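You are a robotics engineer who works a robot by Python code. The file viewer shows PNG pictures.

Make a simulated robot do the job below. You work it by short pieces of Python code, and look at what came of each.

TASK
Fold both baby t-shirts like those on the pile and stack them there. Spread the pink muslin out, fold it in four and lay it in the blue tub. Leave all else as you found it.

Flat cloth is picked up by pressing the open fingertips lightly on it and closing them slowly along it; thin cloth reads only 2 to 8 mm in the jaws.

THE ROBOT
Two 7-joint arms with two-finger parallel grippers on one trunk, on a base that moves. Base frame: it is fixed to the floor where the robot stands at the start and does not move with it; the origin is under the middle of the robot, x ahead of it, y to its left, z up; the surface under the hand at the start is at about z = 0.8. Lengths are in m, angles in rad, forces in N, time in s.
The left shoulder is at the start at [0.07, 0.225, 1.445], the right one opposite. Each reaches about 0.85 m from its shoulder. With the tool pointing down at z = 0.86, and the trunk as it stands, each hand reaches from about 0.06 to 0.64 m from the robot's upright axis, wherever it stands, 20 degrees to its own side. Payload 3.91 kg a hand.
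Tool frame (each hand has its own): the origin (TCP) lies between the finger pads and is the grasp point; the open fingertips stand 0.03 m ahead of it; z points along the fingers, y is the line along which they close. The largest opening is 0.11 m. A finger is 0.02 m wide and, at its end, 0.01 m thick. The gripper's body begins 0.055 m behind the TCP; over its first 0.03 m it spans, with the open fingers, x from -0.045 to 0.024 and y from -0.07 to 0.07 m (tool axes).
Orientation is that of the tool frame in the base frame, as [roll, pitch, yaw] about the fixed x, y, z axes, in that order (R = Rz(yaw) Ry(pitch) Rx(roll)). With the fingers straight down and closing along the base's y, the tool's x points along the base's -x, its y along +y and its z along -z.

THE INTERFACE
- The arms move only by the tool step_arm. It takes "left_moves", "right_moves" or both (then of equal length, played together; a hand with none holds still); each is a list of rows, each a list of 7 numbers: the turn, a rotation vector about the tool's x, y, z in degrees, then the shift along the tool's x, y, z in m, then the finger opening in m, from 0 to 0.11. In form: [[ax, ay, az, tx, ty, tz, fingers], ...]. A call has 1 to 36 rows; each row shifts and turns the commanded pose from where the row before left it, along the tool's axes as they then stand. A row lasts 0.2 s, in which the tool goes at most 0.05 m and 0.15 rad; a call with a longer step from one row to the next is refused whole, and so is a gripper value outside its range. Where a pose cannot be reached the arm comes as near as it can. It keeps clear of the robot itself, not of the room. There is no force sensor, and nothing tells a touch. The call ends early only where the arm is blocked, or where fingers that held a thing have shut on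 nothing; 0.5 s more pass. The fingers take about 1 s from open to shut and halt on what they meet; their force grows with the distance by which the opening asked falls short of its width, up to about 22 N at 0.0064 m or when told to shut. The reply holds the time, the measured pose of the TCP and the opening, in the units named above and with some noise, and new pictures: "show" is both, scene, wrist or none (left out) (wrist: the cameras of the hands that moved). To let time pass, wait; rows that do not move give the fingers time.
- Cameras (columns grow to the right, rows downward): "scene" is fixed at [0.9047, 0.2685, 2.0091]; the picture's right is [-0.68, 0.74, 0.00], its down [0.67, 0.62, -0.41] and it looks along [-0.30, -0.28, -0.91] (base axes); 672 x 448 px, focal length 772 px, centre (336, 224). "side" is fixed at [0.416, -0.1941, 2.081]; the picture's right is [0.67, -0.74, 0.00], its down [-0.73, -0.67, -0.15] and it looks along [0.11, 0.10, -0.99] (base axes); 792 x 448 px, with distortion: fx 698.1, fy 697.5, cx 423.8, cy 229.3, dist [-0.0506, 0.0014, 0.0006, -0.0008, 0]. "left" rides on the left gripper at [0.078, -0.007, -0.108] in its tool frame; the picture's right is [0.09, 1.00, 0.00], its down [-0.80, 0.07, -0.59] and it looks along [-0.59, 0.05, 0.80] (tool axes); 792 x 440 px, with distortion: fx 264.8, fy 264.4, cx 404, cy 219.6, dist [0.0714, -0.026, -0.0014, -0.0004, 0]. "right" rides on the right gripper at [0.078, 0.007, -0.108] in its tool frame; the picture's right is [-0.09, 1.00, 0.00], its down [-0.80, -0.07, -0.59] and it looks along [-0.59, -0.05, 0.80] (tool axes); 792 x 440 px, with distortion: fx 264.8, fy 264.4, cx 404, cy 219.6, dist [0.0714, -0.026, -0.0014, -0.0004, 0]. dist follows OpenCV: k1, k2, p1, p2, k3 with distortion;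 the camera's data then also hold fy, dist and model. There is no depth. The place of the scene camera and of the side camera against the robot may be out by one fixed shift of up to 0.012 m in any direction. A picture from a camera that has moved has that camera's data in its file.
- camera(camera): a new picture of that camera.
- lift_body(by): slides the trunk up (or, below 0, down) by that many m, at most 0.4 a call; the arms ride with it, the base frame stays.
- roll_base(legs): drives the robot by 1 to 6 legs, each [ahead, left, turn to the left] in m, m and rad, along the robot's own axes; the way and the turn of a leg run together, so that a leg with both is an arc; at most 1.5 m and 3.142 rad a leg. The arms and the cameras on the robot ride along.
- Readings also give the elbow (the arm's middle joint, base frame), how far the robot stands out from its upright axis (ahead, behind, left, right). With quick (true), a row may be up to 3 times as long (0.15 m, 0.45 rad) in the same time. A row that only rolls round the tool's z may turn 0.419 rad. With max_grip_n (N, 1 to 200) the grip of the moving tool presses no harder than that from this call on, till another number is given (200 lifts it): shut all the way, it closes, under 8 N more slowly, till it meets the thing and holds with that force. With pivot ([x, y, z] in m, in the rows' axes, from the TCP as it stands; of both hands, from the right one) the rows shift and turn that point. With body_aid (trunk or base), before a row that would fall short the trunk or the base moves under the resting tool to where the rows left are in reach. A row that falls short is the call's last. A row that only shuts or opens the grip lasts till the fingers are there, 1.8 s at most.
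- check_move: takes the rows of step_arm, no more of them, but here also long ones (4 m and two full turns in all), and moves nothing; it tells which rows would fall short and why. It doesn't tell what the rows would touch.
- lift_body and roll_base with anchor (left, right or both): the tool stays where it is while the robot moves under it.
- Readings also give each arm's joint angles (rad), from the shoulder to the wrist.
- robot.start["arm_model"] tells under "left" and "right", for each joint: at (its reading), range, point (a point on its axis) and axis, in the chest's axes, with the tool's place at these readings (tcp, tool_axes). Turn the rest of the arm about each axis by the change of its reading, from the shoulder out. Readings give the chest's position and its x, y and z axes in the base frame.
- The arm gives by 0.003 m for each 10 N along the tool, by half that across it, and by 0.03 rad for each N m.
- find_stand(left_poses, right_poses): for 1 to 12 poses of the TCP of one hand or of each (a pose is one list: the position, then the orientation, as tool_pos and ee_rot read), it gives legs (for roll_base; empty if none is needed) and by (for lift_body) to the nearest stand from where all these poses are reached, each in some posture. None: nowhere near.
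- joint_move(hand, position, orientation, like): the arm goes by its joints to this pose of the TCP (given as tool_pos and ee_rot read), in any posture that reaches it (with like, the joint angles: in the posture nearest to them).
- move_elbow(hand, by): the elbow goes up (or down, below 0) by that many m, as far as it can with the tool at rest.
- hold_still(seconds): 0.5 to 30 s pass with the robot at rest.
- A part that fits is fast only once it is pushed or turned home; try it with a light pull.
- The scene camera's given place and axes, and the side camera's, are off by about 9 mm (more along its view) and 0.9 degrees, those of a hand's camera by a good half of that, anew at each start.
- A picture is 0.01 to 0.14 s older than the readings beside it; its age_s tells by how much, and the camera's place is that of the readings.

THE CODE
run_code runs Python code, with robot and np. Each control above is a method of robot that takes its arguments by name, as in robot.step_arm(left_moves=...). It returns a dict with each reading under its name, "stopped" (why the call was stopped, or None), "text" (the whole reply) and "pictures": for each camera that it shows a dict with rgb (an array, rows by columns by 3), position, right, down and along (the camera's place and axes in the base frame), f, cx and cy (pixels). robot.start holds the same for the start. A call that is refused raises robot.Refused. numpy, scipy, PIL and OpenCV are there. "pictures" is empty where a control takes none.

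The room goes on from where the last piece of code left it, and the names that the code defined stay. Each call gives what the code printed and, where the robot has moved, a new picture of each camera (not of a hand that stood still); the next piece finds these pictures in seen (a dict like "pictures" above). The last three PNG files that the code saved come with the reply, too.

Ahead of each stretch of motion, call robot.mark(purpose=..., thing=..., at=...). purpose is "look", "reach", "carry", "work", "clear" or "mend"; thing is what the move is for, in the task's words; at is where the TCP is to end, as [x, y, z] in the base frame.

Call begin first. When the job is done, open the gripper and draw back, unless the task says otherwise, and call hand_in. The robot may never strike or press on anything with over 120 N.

Request:
begin()

```text
The code runs in /workdir/runs/start0.
t: 0.0
left_tool_pos: [0.4414, 0.0412, 0.9677]
left_ee_rot: [-3.142, 0.0, 3.14]
left_grip_width: 0.1099
left_joint angles: [0.091, -0.058, -0.41, 1.548, -0.204, -1.655, 0.616]
left_elbow: [0.116, 0.2, 1.149]
right_tool_pos: [0.4258, -0.2841, 0.9603]
right_ee_rot: [-3.142, 0.0, -3.142]
right_grip_width: 0.1099
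right_joint angles: [-0.073, -0.019, 0.183, 1.724, -0.077, -1.646, -0.108]
right_elbow: [0.067, -0.223, 1.144]
trunk travel left (down, up): [-0.94, 0.0]
robot x, y, heading: [-0.0014, -0.0001, 0.001]
stands out: [0.49, 0.26, 0.28, 0.35]
chest position: [0.0042, -0.001, 1.4448]
chest axes: [[1.0, 0.0, -0.0029], [0.0, 1.0, 0.0007], [0.0029, -0.0007, 1.0]]
at 0 s; pictures: scene, right, left, side
```

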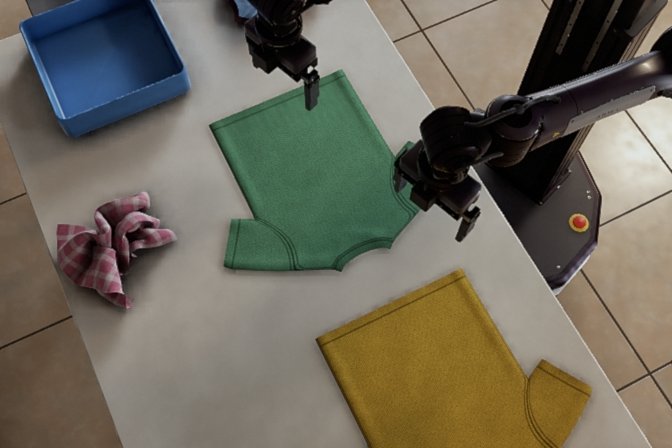

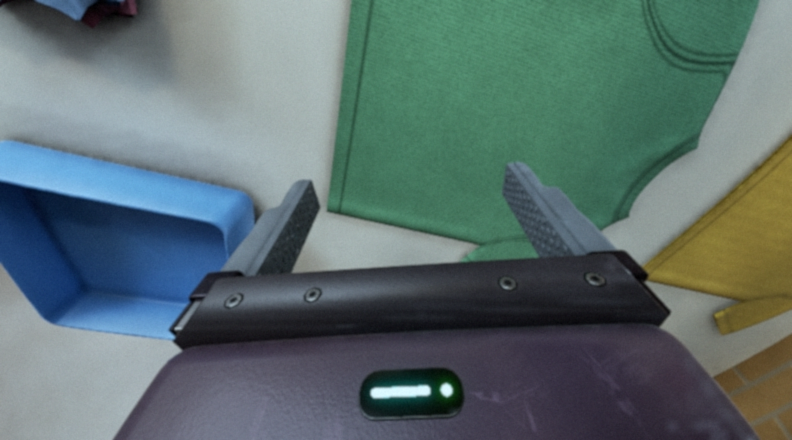

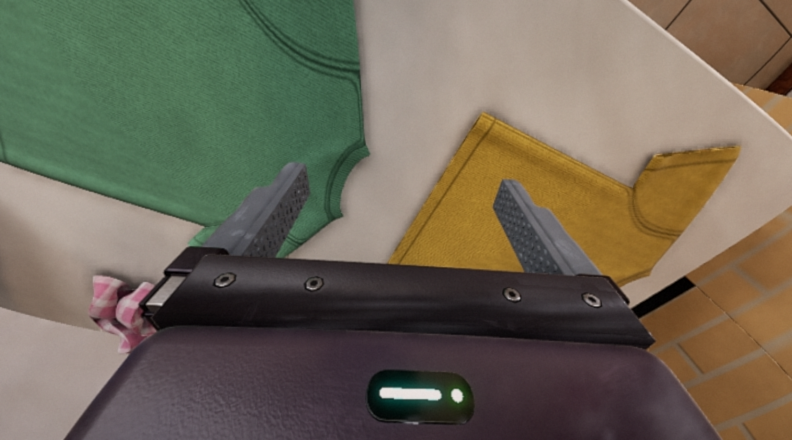

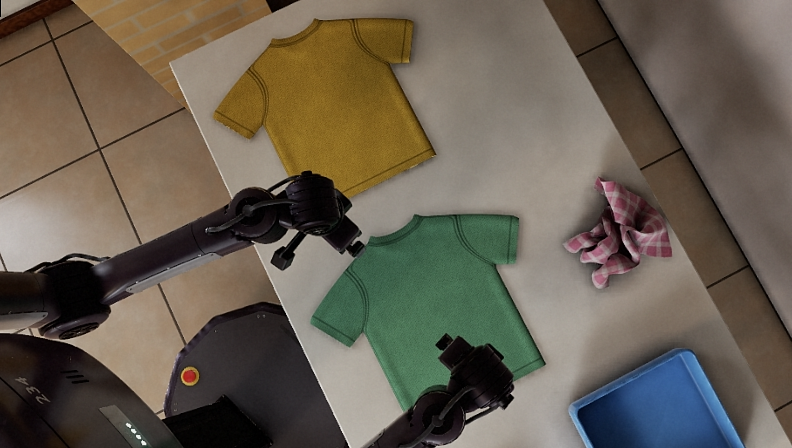

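```python
import numpy as np, cv2, json
from PIL import Image
s=robot.start
print(s.keys())
for k,v in s.items():
    if k not in('pictures','text'): print(k,v)
for k,p in s['pictures'].items():
    print(k,{a:(b if a!='rgb' else b.shape) for a,b in p.items()})
for k,p in s['pictures'].items():
    im=Image.fromarray(p['rgb']); im.resize((im.width*2,im.height*2),Image.LANCZOS).save(f'{k}0.png')
```

```text
dict_keys(['stopped', 'text', 't', 'left_tool_pos', 'left_ee_rot', 'left_grip_width', 'left_joint angles', 'left_elbow', 'right_tool_pos', 'right_ee_rot', 'right_grip_width', 'right_joint angles', 'right_elbow', 'trunk travel left (down, up)', 'robot x, y, heading', 'stands out', 'chest position', 'chest axes', 'pictures', 'arm_model'])
stopped None
t 0.0
left_tool_pos [0.4414, 0.0412, 0.9677]
left_ee_rot [-3.142, 0.0, 3.14]
left_grip_width 0.1099
left_joint angles [0.091, -0.058, -0.41, 1.548, -0.204, -1.655, 0.616]
left_elbow [0.116, 0.2, 1.149]
right_tool_pos [0.4258, -0.2841, 0.9603]
right_ee_rot [-3.142, 0.0, -3.142]
right_grip_width 0.1099
right_joint angles [-0.073, -0.019, 0.183, 1.724, -0.077, -1.646, -0.108]
right_elbow [0.067, -0.223, 1.144]
trunk travel left (down, up) [-0.94, 0.0]
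robot x, y, heading [-0.0014, -0.0001, 0.001]
stands out [0.49, 0.26, 0.28, 0.35]
chest position [0.0042, -0.001, 1.4448]
chest axes [[1.0, 0.0, -0.0029], [0.0, 1.0, 0.0007], [0.0029, -0.0007, 1.0]]
arm_model {'left': {'at': [0.09163, -0.05777, -0.40945, 1.54741, -0.20403, -1.65405, 0.6154], 'range': [[-1.15192, 2.96706], [-0.40143, 2.56563], [-2.56563, 2.56563], [0.03491, 2.51327], [-1.46608, 1.46608], [-2.00713, 2.00713], [-3.00197, 3.00197]], 'point': [[0.0658, 0.156, 0.0003], [0.0658, 0.226, 0.0002], [0.0743, 0.2208, -0.0892], [0.1123, 0.2005, -0.2957], [0.374, 0.0859, -0.291], [0.4349, 0.0427, -0.2845], [0.4352, 0.0427, -0.3395]], 'axis': [[0.0, -1.0, 0.0007], [0.9955, 0.0001, 0.0943], [-0.0941, 0.0585, 0.9938], [-0.4013, -0.9158, 0.0159], [-0.0728, 0.0491, 0.9961], [-0.578, -0.816, -0.002], [-0.0049, 0.0011, 1.0]], 'slides': [False, False, False, False, False, False, False], 'tcp': [0.4359, 0.0425, -0.4745], 'tool_axes': [[-1.0, 0.001, -0.0049], [0.001, 1.0, -0.0011], [0.0049, -0.0011, -1.0]]}, 'right': {'at': [-0.07418, -0.01937, 0.18343, 1.72369, -0.0761, -1.64532, -0.10838], 'range': [[-1.15192, 2.96706], [-0.40143, 2.56563], [-2.56563, 2.56563], [0.03491, 2.51327], [-1.46608, 1.46608], [-2.00713, 2.00713], [-3.00197, 3.00197]], 'point': [[0.0658, -0.154, 0.0005], [0.0658, -0.224, 0.0005], [0.0594, -0.2223, -0.0892], [0.0641, -0.222, -0.3001], [0.3449, -0.2744, -0.2974], [0.4193, -0.2825, -0.2915], [0.4195, -0.2825, -0.3465]], 'axis': [[0.0, -1.0, 0.0007], [-0.9975, 0.0001, 0.0712], [-0.0712, 0.0187, -0.9973], [-0.1832, -0.9831, -0.0053], [0.079, -0.0093, -0.9968], [-0.1083, -0.9941, 0.0007], [0.005, -0.0013, -1.0]], 'slides': [False, False, False, False, False, False, False], 'tcp': [0.4202, -0.2827, -0.4815], 'tool_axes': [[-1.0, 0.0002, -0.005], [0.0002, 1.0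, -0.0013], [0.005, -0.0013, -1.0]]}}
scene {'position': array([0.9047, 0.2685, 2.0091]), 'right': array([-0.6758,  0.7371,  0.    ]), 'down': array([ 0.6715,  0.6157, -0.4124]), 'along': array([-0.3039, -0.2787, -0.911 ]), 'f': 772.5, 'cx': 336.0, 'cy': 224.0, 'age_s': 0.033, 'rgb': (448, 672, 3)}
right {'position': array([ 0.3481, -0.2771,  1.0686]), 'right': array([ 0.0878,  0.9961, -0.    ]), 'down': array([ 0.8016, -0.0706,  0.5936]), 'along': array([ 0.5913, -0.0521, -0.8048]), 'f': 264.8, 'cx': 404.0, 'cy': 219.6, 'fy': 264.4, 'dist': array([ 0.0714, -0.026 , -0.0014, -0.0004,  0.    ]), 'model': 'radial', 'age_s': 0.041, 'rgb': (440, 792, 3)}
left {'position': array([0.3641, 0.0342, 1.0755]), 'right': array([-8.730e-02,  9.962e-01,  4.000e-04]), 'down': array([0.8018, 0.07  , 0.5935]), 'along': array([ 0.5913,  0.0522, -0.8048]), 'f': 264.8, 'cx': 404.0, 'cy': 219.6, 'fy': 264.4, 'dist': array([ 0.0714, -0.026 , -0.0014, -0.0004,  0.    ]), 'model': 'radial', 'age_s': 0.022, 'rgb': (440, 792, 3)}
side {'position': array([ 0.416 , -0.1941,  2.081 ]), 'right': array([ 0.6747, -0.7381,  0.    ]), 'down': array([-0.7293, -0.6667, -0.1538]), 'along': array([ 0.1135,  0.1038, -0.9881]), 'f': 698.1, 'cx': 423.8, 'cy': 229.3, 'fy': 697.5, 'dist': array([-0.0506,  0.0014,  0.0006, -0.0008,  0.    ]), 'model': 'radial', 'age_s': 0.039, 'rgb': (448, 792, 3)}
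at 0 s; pictures: right0.png, left0.png, side0.png
```

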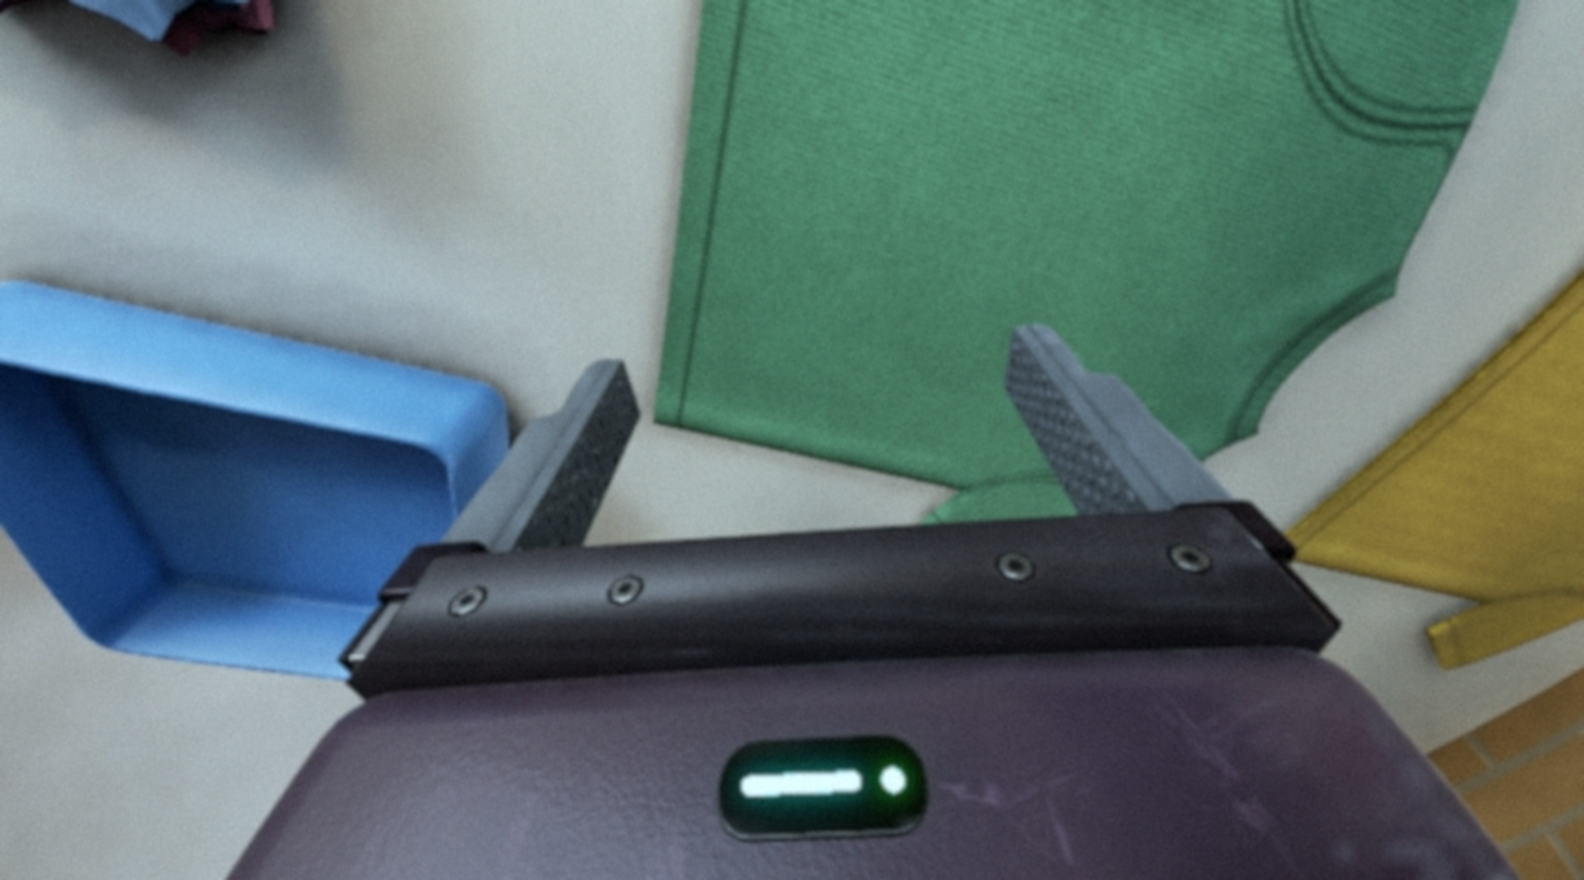

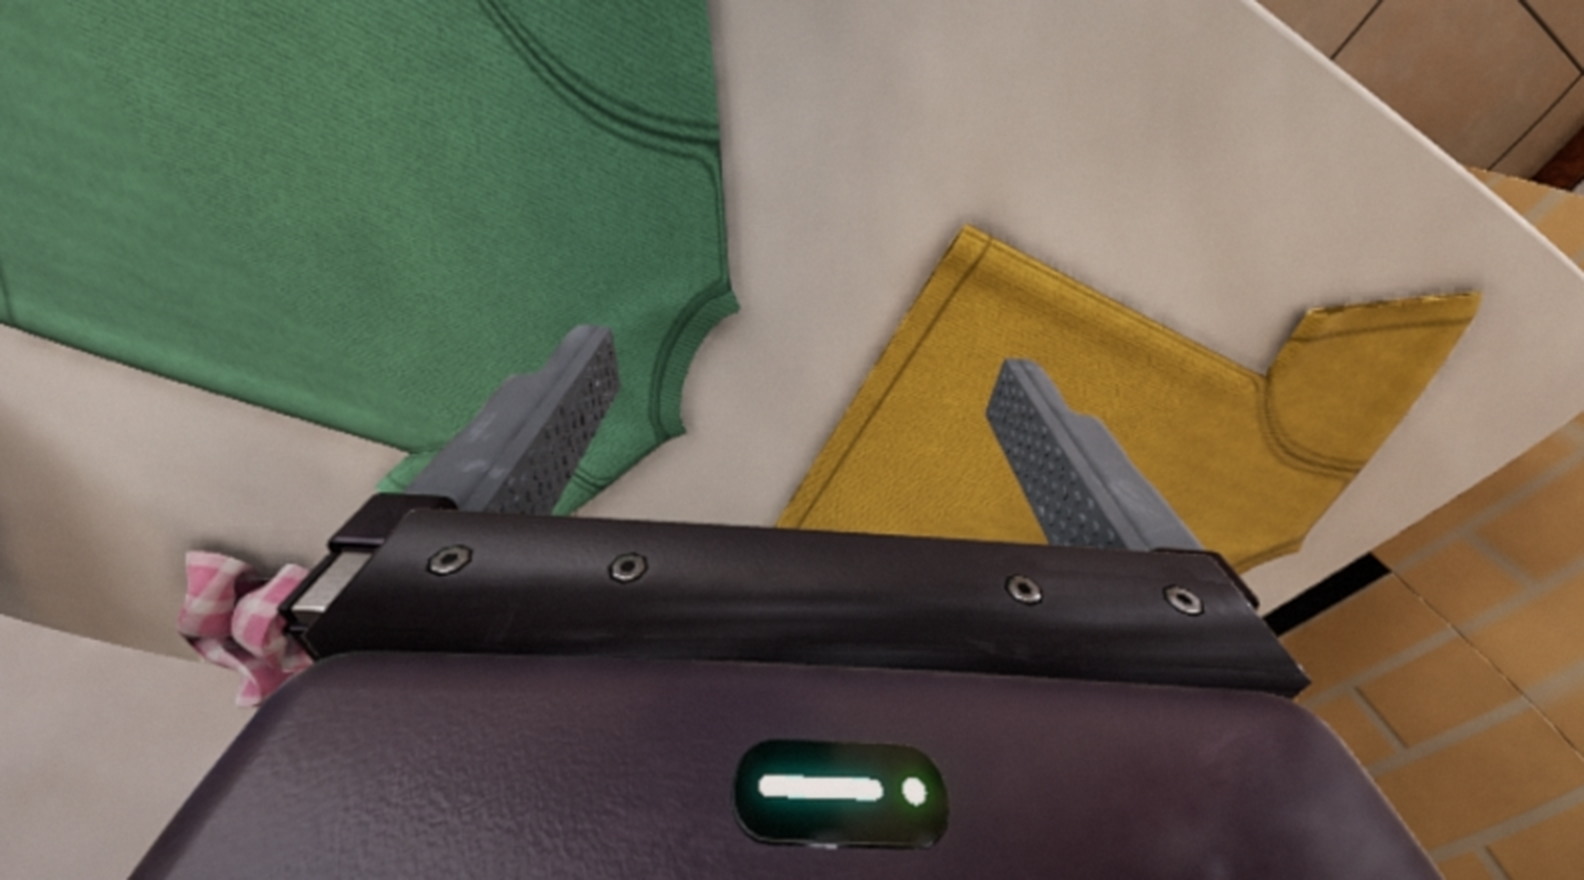

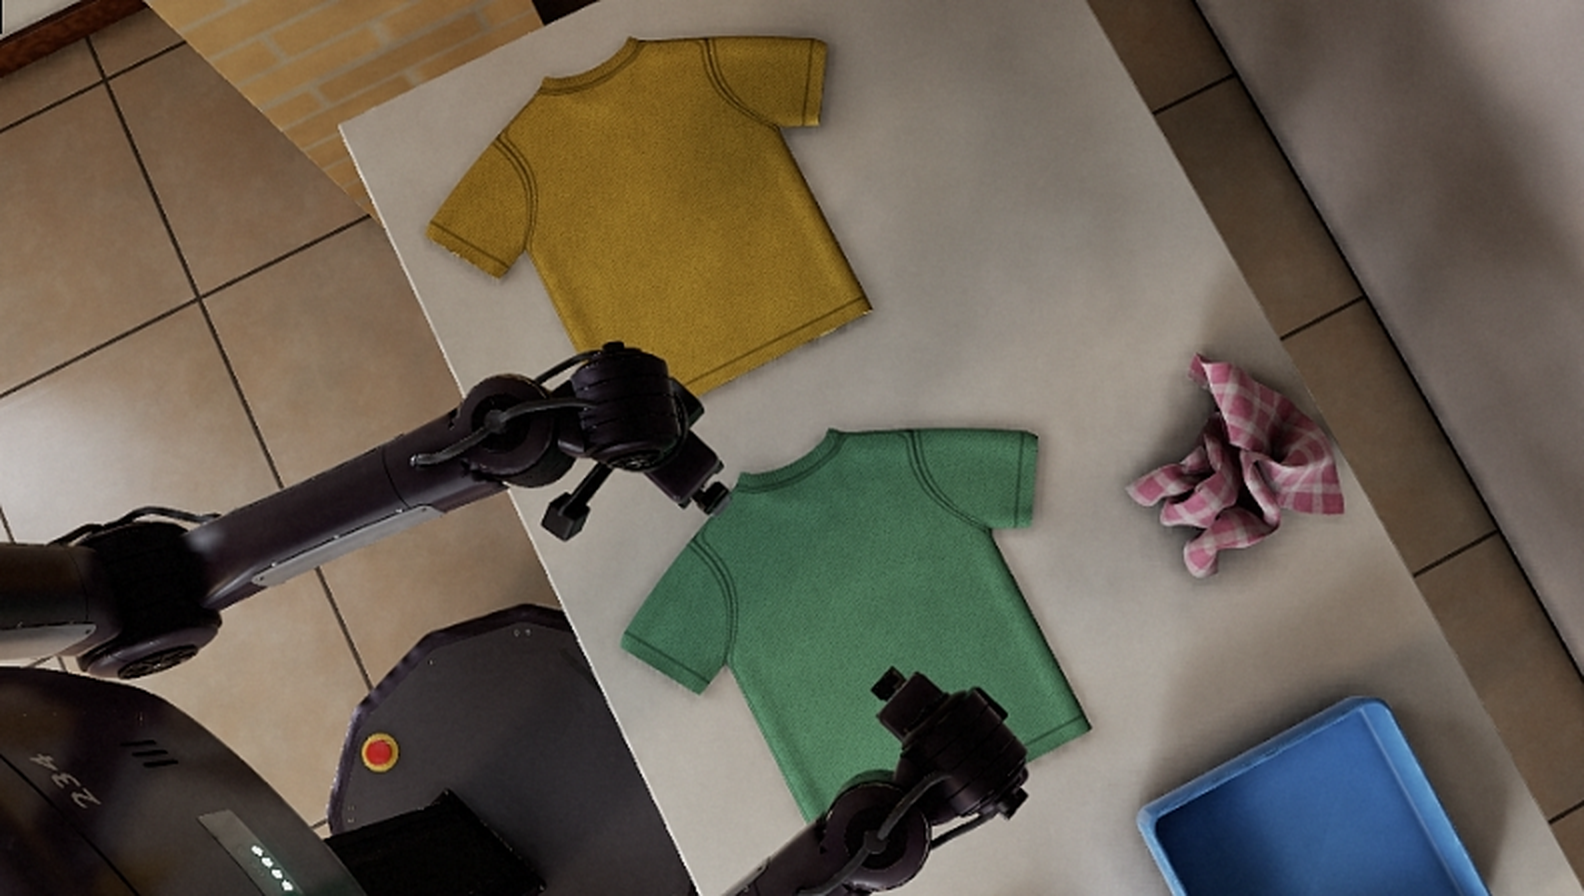

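```python
from scipy.spatial.transform import Rotation as Rot
def Kmat(p):
    return np.array([[p['f'],0,p['cx']],[0,p.get('fy',p['f']),p['cy']],[0,0,1.]])
def Dv(p):
    return np.array(p.get('dist',np.zeros(5)),float)
def Rc(p):
    return np.array([p['right'],p['down'],p['along']],float)
def ray(p,u,v):
    n=cv2.undistortPointsIter(np.array([[[u,v]]],float),Kmat(p),Dv(p),None,None,(cv2.TERM_CRITERIA_COUNT|cv2.TERM_CRITERIA_EPS,100,1e-9))[0,0]
    d=Rc(p).T@np.array([n[0],n[1],1.]); return np.array(p['position'],float),d/np.linalg.norm(d)
def onz(p,u,v,z):
    o,d=ray(p,u,v); return o+d*(z-o[2])/d[2]
def proj(p,X):
    X=np.atleast_2d(np.array(X,float)); c=(X-p['position'])@Rc(p).T
    x=c[:,0]/c[:,2]; y=c[:,1]/c[:,2]; k1,k2,p1,p2,k3=Dv(p); r2=x*x+y*y
    rad=1+k1*r2+k2*r2**2+k3*r2**3
    xd=x*rad+2*p1*x*y+p2*(r2+2*x*x); yd=y*rad+p1*(r2+2*y*y)+2*p2*x*y
    K=Kmat(p); uv=np.c_[K[0,0]*xd+K[0,2],K[1,1]*yd+K[1,2]]
    uv[(c[:,2]<=0.01)|(r2>3.2)]=-1e4
    return uv
def tri(obs):
    A=np.zeros((3,3));b=np.zeros(3)
    rs=[ray(p,u,v) for p,u,v in obs]
    for o,d in rs:
        M=np.eye(3)-np.outer(d,d);A+=M;b+=M@o
    X=np.linalg.solve(A,b)
    return X,[np.linalg.norm((np.eye(3)-np.outer(d,d))@(X-o)) for o,d in rs]
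def plan(p,z=0.8,x0=-0.1,x1=1.1,y0=-0.9,y1=0.8,res=0.00125,grid=0.1):
    xs=np.arange(x1,x0,-res); ys=np.arange(y1,y0,-res)
    X,Y=np.meshgrid(xs,ys,indexing='ij')
    uv=proj(p,np.c_[X.ravel(),Y.ravel(),np.full(X.size,z)]).astype(np.float32)
    im=cv2.remap(p['rgb'],uv[:,0].reshape(X.shape),uv[:,1].reshape(X.shape),cv2.INTER_CUBIC)
    im=np.ascontiguousarray(im)
    if grid:
        ov=im.copy()
        for x in np.arange(np.ceil(x0/grid)*grid,x1,grid):
            r=int(round((x1-x)/res)); cv2.line(ov,(0,r),(im.shape[1],r),(255,255,255),1); cv2.putText(im,f'{x:.2f}',(2,r-2),0,0.4,(255,255,0),1);cv2.putText(ov,f'{x:.2f}',(2,r-2),0,0.4,(255,255,0),1)
        for y in np.arange(np.ceil(y0/grid)*grid,y1,grid):
            c=int(round((y1-y)/res)); cv2.line(ov,(c,0),(c,im.shape[0]),(255,255,255),1); cv2.putText(im,f'{y:.2f}',(c+2,12),0,0.4,(255,255,0),1);cv2.putText(ov,f'{y:.2f}',(c+2,12),0,0.4,(255,255,0),1)
        im=cv2.addWeighted(ov,0.3,im,0.7,0)
    return im
def save(im,n): Image.fromarray(im).save(n)
P0=s['pictures']
save(plan(P0['scene']),'a.png');save(plan(P0['side']),'b.png');save(plan(P0['right']),'c.png')
print(tri([(P0['scene'],210,125),(P0['side'],545,364),(P0['right'],328,210)]))
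print(tri([(P0['scene'],317,339),(P0['side'],436,155)]))
print(tri([(P0['scene'],224,266),(P0['side'],519,217)]))
print(tri([(P0['scene'],591,386),(P0['side'],213,116),(P0['left'],740,147)]))
```

```text
(array([ 0.52018605, -0.38661552,  0.81601908]), [np.float64(0.008587684988925046), np.float64(0.007457569525305932), np.float64(0.008686896971254215)])
(array([0.67754164, 0.01690583, 0.82322188]), [np.float64(0.001879918779322184), np.float64(0.0018799187793220064)])
(array([ 0.69194661, -0.17496454,  0.83466488]), [np.float64(0.00060287702636715), np.float64(0.0006028770263670673)])
(array([0.44511015, 0.38111923, 0.81027238]), [np.float64(0.004214155612978956), np.float64(0.007721079849631625), np.float64(0.004371902861651919)])
at 0 s; pictures: a.png, b.png, c.png
```

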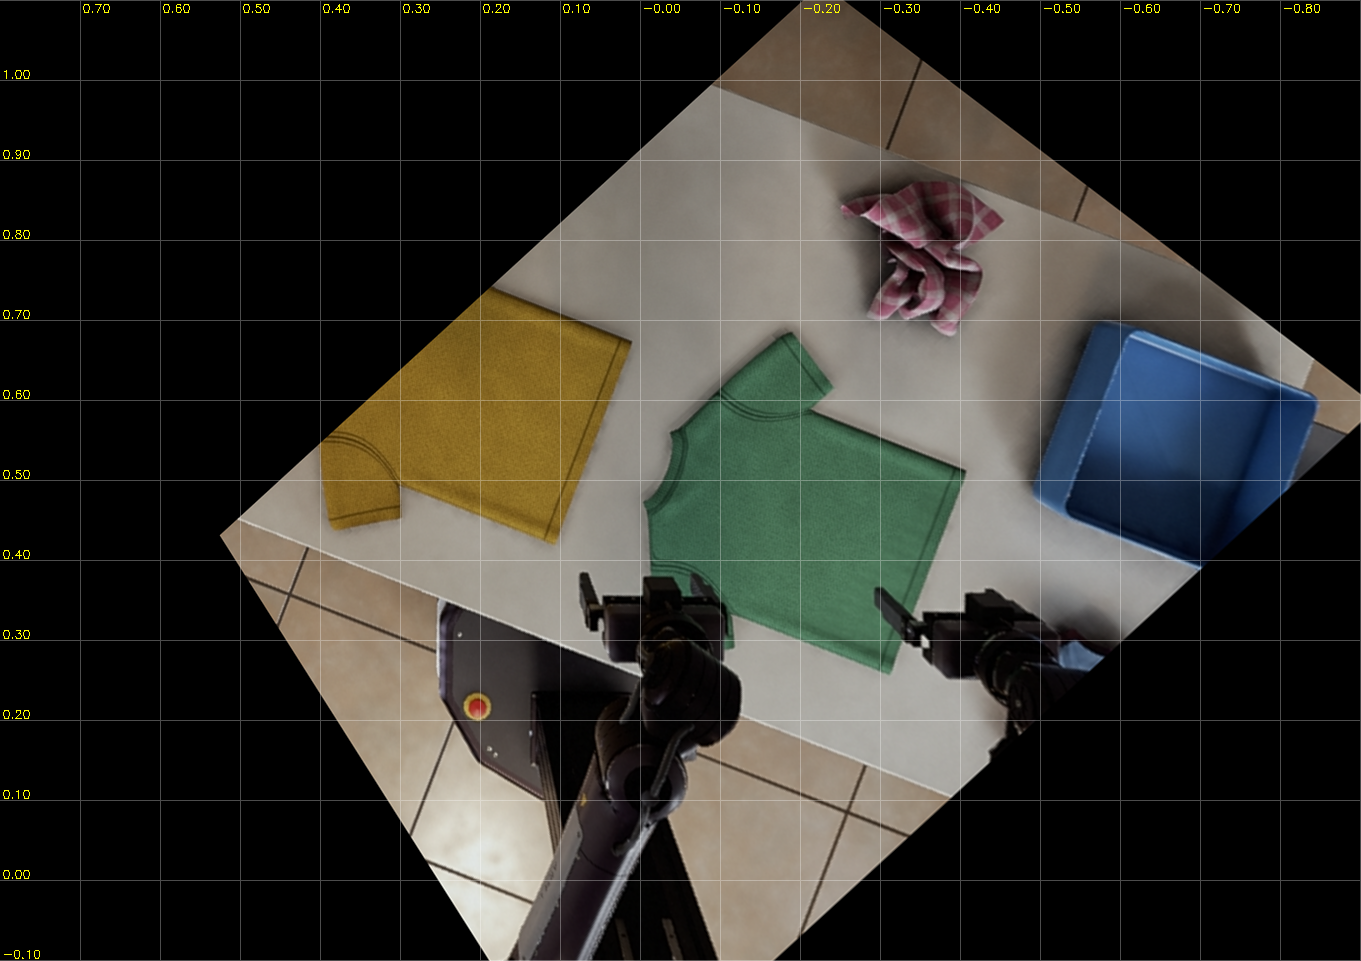

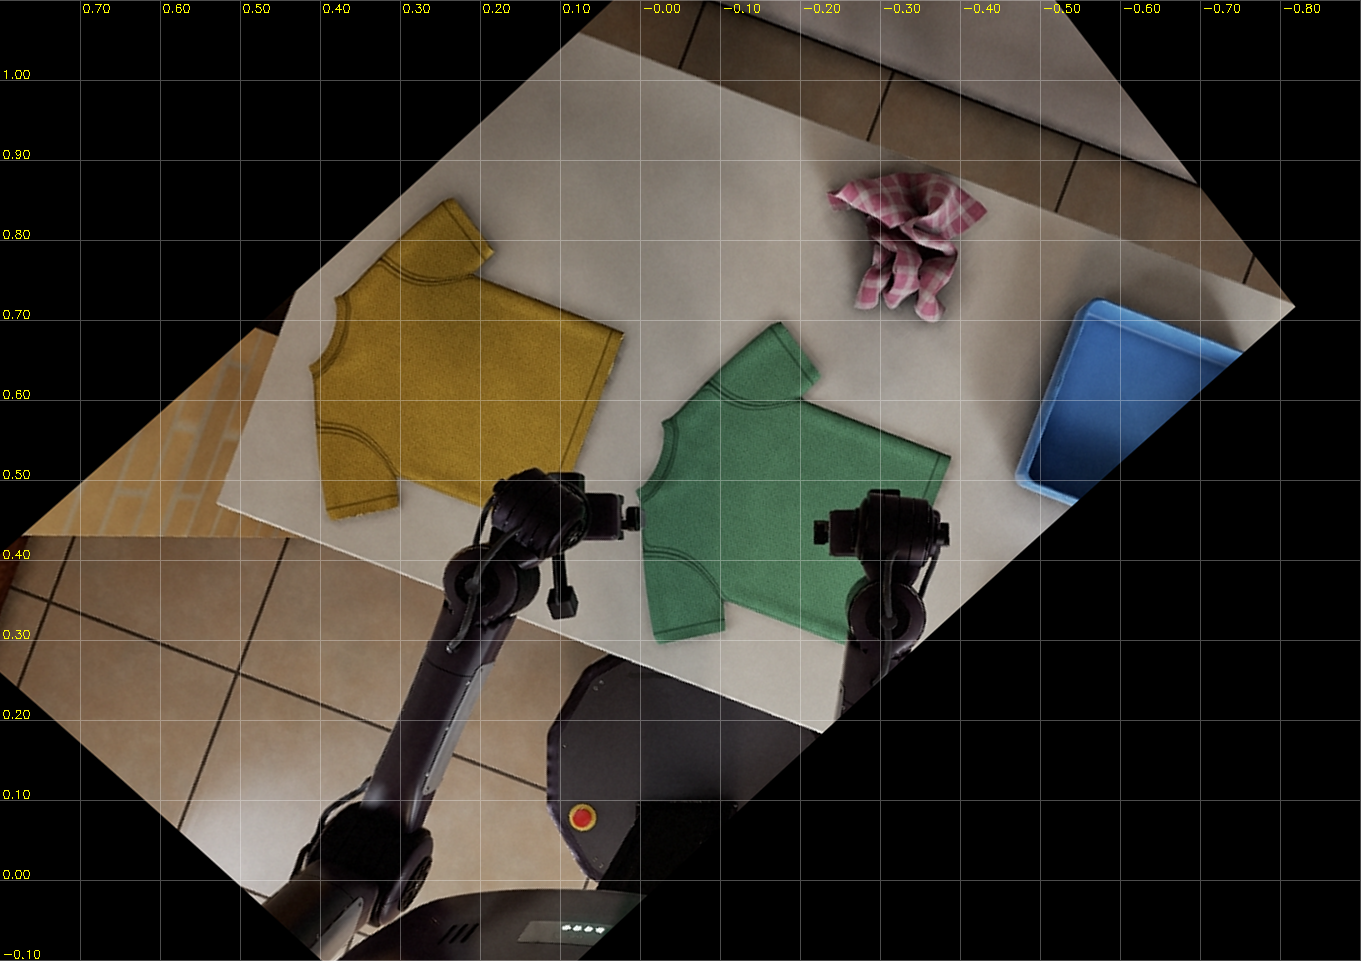

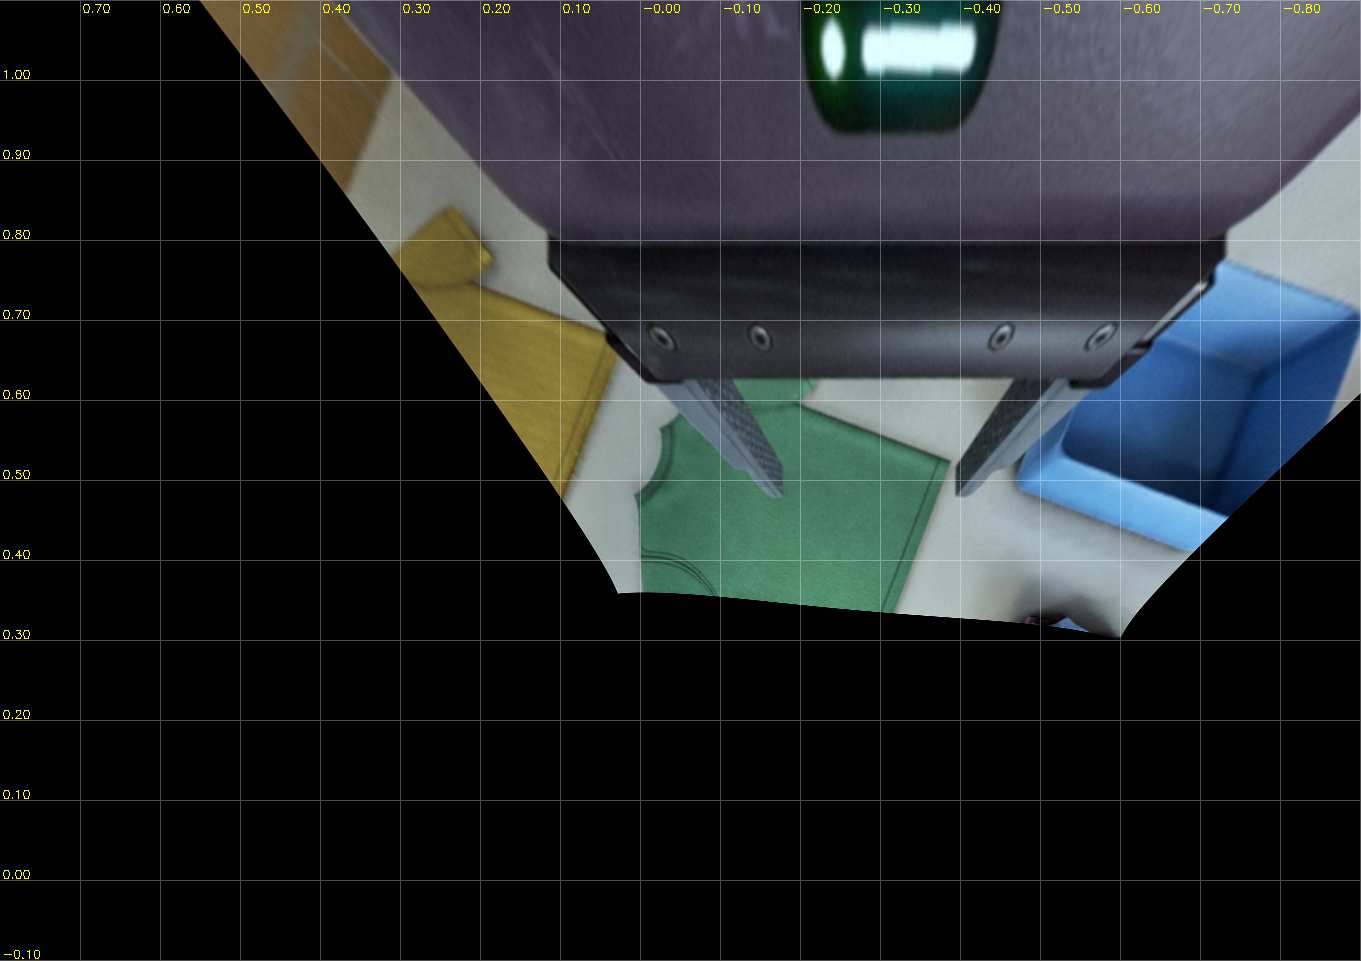

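```python
def crop(p,u0,v0,u1,v1,k=6):
    im=Image.fromarray(p['rgb'][v0:v1,u0:u1]); return np.array(im.resize((im.width*k,im.height*k),Image.BICUBIC))
def bright(im,g=0.6): return (255*(im/255.)**g).astype(np.uint8)
save(bright(crop(P0['scene'],200,0,340,90,8)),'a.png')
save(bright(crop(P0['right'],0,0,180,80,7)),'b.png')
save(bright(crop(P0['scene'],40,170,200,320,6),0.8),'c.png')
for nm,pts in (('scene',[(367,2),(645,440)]),('side',[(170,62),(348,446)])):
    a,b=[onz(P0[nm],*q,0.8) for q in pts]; d=b-a; print(nm,a,b,np.degrees(np.arctan(d[0]/d[1])))
print(robot.start['text'])
help(robot.step_arm)
```

```text
scene [ 0.10523831 -0.38154214  0.8       ] [0.4494098  0.49033294 0.8       ] 21.54155999429486
side [0.47346664 0.52814259 0.8       ] [ 0.18390163 -0.22357787  0.8       ] 21.066836643897393
t: 0.0
left_tool_pos: [0.4414, 0.0412, 0.9677]
left_ee_rot: [-3.142, 0.0, 3.14]
left_grip_width: 0.1099
left_joint angles: [0.091, -0.058, -0.41, 1.548, -0.204, -1.655, 0.616]
left_elbow: [0.116, 0.2, 1.149]
right_tool_pos: [0.4258, -0.2841, 0.9603]
right_ee_rot: [-3.142, 0.0, -3.142]
right_grip_width: 0.1099
right_joint angles: [-0.073, -0.019, 0.183, 1.724, -0.077, -1.646, -0.108]
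right_elbow: [0.067, -0.223, 1.144]
trunk travel left (down, up): [-0.94, 0.0]
robot x, y, heading: [-0.0014, -0.0001, 0.001]
stands out: [0.49, 0.26, 0.28, 0.35]
chest position: [0.0042, -0.001, 1.4448]
chest axes: [[1.0, 0.0, -0.0029], [0.0, 1.0, 0.0007], [0.0029, -0.0007, 1.0]]
Help on function call in module __main__:

call(**given)
at 0 s; pictures: a.png, b.png, c.png
```

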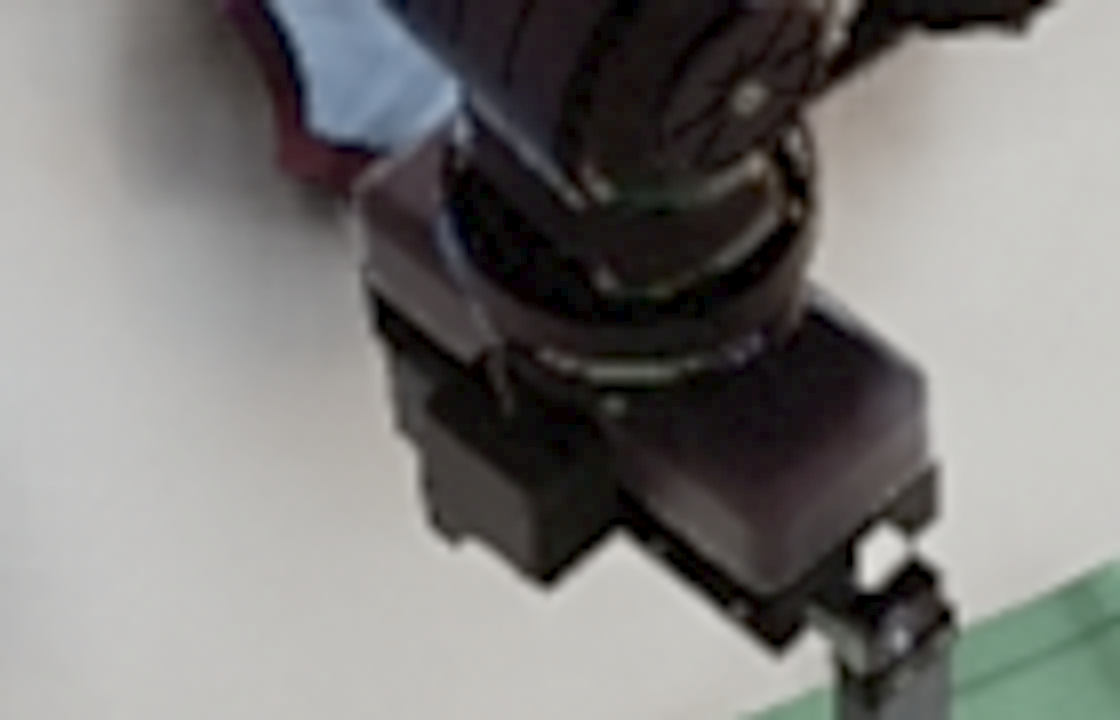

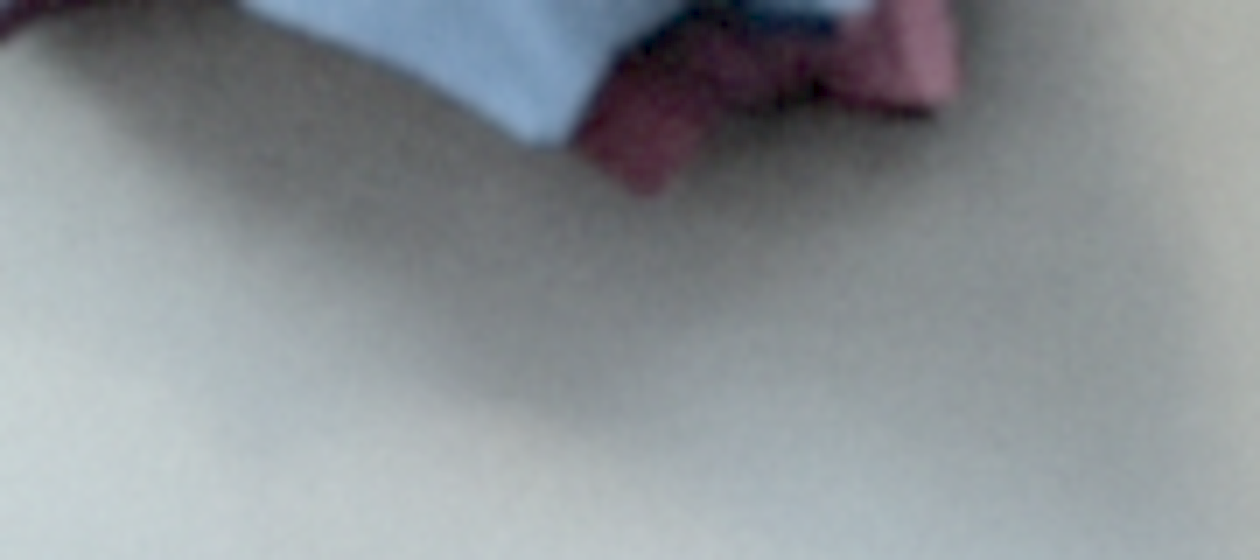

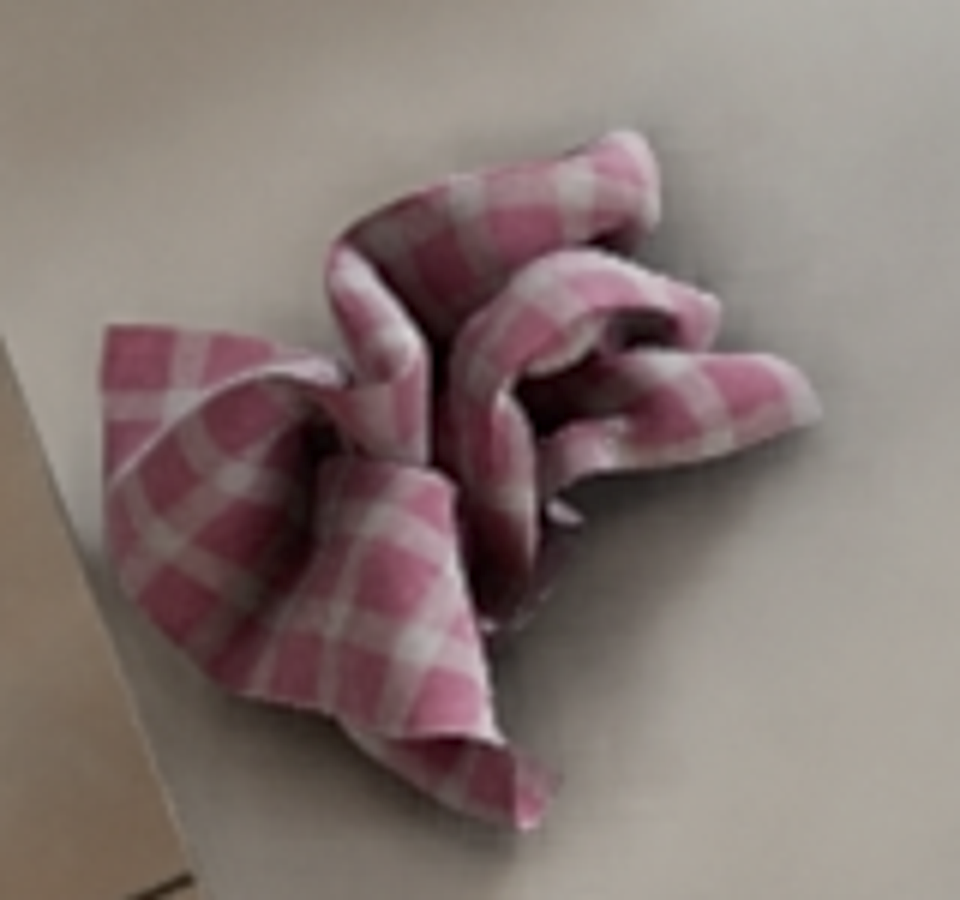

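```python
print(tri([(P0['scene'],239,16),(P0['right'],77,20)]))
print(tri([(P0['scene'],236,21),(P0['right'],93,27)]))
print('tub',tri([(P0['scene'],185,69),(P0['side'],572,408),(P0['right'],222,228)]))
TH=np.radians(-21.3)
RT=Rot.from_euler('z',TH).as_matrix()
def T2B(p): return RT@np.array(p,float)
def B2T(p): return RT.T@np.array(p,float)
state=dict(robot.start)
def upd(r):
    global state
    for k,v in r.items():
        if k!='pictures': state[k]=v
    return r
def pose(h):
    return np.array(state[h+'_tool_pos'],float),Rot.from_euler('xyz',state[h+'_ee_rot'])
def show_state():
    for h in('left','right'):
        p,R=pose(h); M=RT.T@R.as_matrix()
        print(h,'T',B2T(p).round(4),'z',M[:,2].round(2),'y',M[:,1].round(2),'g',state[h+'_grip_width'],'elbowT',B2T(state[h+'_elbow']).round(2),state[h+'_joint angles'])
    b=state['robot x, y, heading']; print('t',state['t'],'baseT',B2T([b[0],b[1],0]).round(3),round(b[2]-TH,3),'chest z',state['chest position'][2],'stopped',state['stopped'])
show_state()
def planT(p,z=0.8,u0=0.15,u1=1.05,v0=-0.7,v1=0.75,res=0.001,grid=0.05):
    q=dict(p)
    for k in('position','right','down','along'): q[k]=B2T(p[k])
    return plan(q,z,u0,u1,v0,v1,res,grid)
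save(planT(P0['side'],0.81),'a.png');save(planT(P0['scene'],0.81),'b.png')
```

```text
(array([ 0.32722976, -0.5065074 ,  0.840403  ]), [np.float64(0.008956730082274314), np.float64(0.00895673008227426)])
(array([ 0.33194942, -0.51146843,  0.82613423]), [np.float64(0.009047760040038494), np.float64(0.009047760040038773)])
tub (array([ 0.49159494, -0.46313999,  0.87779146]), [np.float64(0.012525266682759233), np.float64(0.0077822180239056), np.float64(0.008984331774077791)])
left T [0.3963 0.1987 0.9677] z [-0.  0. -1.] y [-0.36  0.93  0.  ] g 0.1099 elbowT [0.04 0.23 1.15] [0.091, -0.058, -0.41, 1.548, -0.204, -1.655, 0.616]
right T [ 0.4999 -0.11    0.9603] z [-0.  0. -1.] y [-0.36  0.93  0.  ] g 0.1099 elbowT [ 0.14 -0.18  1.14] [-0.073, -0.019, 0.183, 1.724, -0.077, -1.646, -0.108]
t 0.0 baseT [-0.001 -0.001  0.   ] 0.373 chest z 1.4448 stopped None
at 0 s; pictures: a.png, b.png
```

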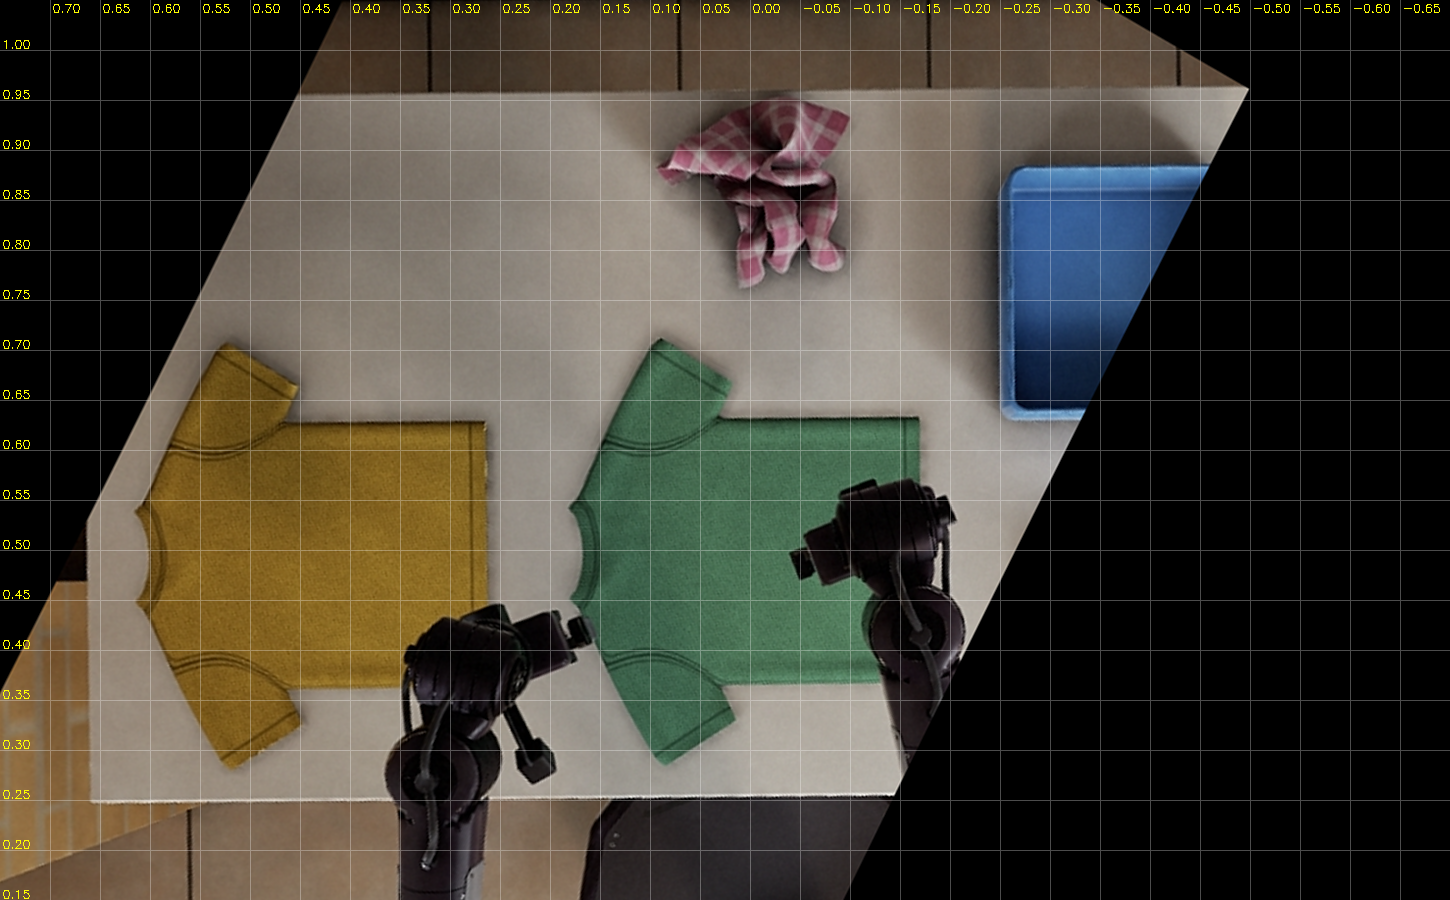

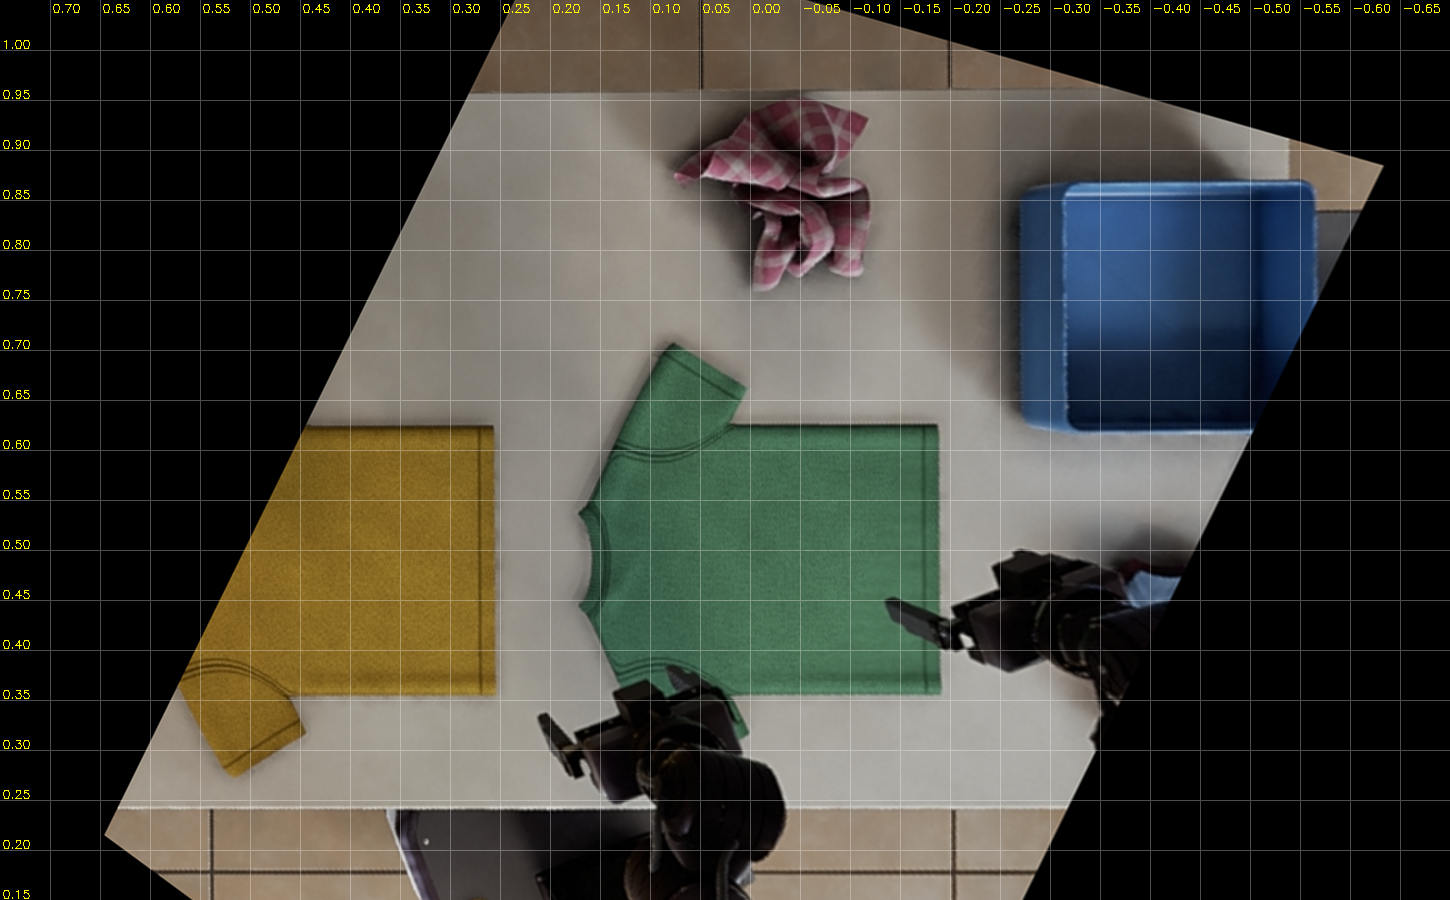

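```python
from scipy.spatial.transform import Slerp
from scipy.interpolate import PchipInterpolator
def ori(yaw=0,pitch=0,roll=0):
    """table-frame: fingers down, closing along v at yaw 0. pitch>0 leans fingertips ahead(+u at yaw0); roll>0 leans tips toward +v (at yaw 0)"""
    R0=Rot.from_matrix(np.diag([-1.,1,-1]))
    return Rot.from_matrix(RT)*Rot.from_euler('z',yaw,degrees=True)*Rot.from_euler('y',-pitch,degrees=True)*Rot.from_euler('x',roll,degrees=True)*R0
cmd={}
def sync(h=None):
    for k in([h] if h else['left','right']):
        p,R=pose(k); cmd[k]=[p,R,cmd[k][2] if k in cmd else 0.11]
sync()
def rows_from(h,seq):
    p,R,g=cmd[h]; rows=[]
    for p2,R2,g2 in seq:
        rows.append([*np.degrees((R.inv()*R2).as_rotvec()),*R.inv().apply(p2-p),float(np.clip(g2,0,0.11))]); p,R=p2,R2
    return [[float(x) for x in r] for r in rows]
def line(h,pT,R=None,g=None,n=None,step=0.04,start=None,ease=True):
    p0,R0,g0=start if start is not None else cmd[h]
    p1=T2B(pT); R1=R0 if R is None else R; g1=g0 if g is None else g
    if n is None: n=int(max(1,np.ceil(np.linalg.norm(p1-p0)/step),np.ceil((R0.inv()*R1).magnitude()/0.13)))
    sl=Slerp([0,1],Rot.concatenate([R0,R1]))
    return [(p0+(p1-p0)*t,sl(t),g0+(g1-g0)*t) for t in np.arange(1,n+1)/n]
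def run(L=None,R=None,show=None,check=False,**kw):
    a={}
    if L is not None and R is not None:
        n=max(len(L),len(R)); L=L+[L[-1]]*(n-len(L)); R=R+[R[-1]]*(n-len(R))
    if L is not None: a['left_moves']=rows_from('left',L)
    if R is not None: a['right_moves']=rows_from('right',R)
    if check:
        r=robot.check_move(**a); print(r['text']); return r
    if show: a['show']=show
    r=upd(robot.step_arm(**a,**kw))
    for h,S in(('left',L),('right',R)):
        if S is not None:
            p,Rm=pose(h); e=p-S[-1][0]
            print(h,'err mm',(B2T(e)*1000).round(1),'deg',round(np.degrees((Rm.inv()*S[-1][1]).magnitude()),1),'g',state[h+'_grip_width'])
            cmd[h]=list(S[-1])
            if r['stopped']: sync(h)
    if r['stopped']: print('STOPPED',r['text'])
    return r
robot.mark(purpose='look',thing='the pile of folded t-shirts',at=[float(x) for x in T2B([0.36,-0.39,1.02])])
r=upd(robot.roll_base(legs=[[0.069,-0.013,-0.373]])); sync(); show_state()
S=line('right',[0.36,-0.39,1.02],ori())
r=run(R=S); show_state()
```

```text
left T [0.5122 0.0405 0.9678] z [-0.  0. -1.] y [0. 1. 0.] g 0.1099 elbowT [0.19 0.2  1.15] [0.093, -0.059, -0.408, 1.546, -0.204, -1.656, 0.614]
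right T [ 0.4963 -0.2848  0.9604] z [-0. -0. -1.] y [ 0.  1. -0.] g 0.1099 elbowT [ 0.14 -0.22  1.14] [-0.072, -0.019, 0.183, 1.723, -0.077, -1.648, -0.108]
t 2.1 baseT [0.072 0.001 0.   ] -0.002 chest z 1.4448 stopped None
right err mm [-1.3  0.8  0.8] deg 0.1 g 0.1099
left T [0.5117 0.0409 0.9678] z [-0.  0. -1.] y [0. 1. 0.] g 0.1099 elbowT [0.19 0.2  1.15] [0.094, -0.059, -0.408, 1.543, -0.204, -1.655, 0.614]
right T [ 0.3587 -0.3892  1.0208] z [-0. -0. -1.] y [-0.  1. -0.] g 0.1099 elbowT [ 0.06 -0.2   1.16] [-0.339, -0.117, 0.501, 2.129, 0.298, -1.785, -0.801]
t 4.9 baseT [0.072 0.001 0.   ] -0.002 chest z 1.4447 stopped None
at 5 s; pictures: scene, right, left, side
```

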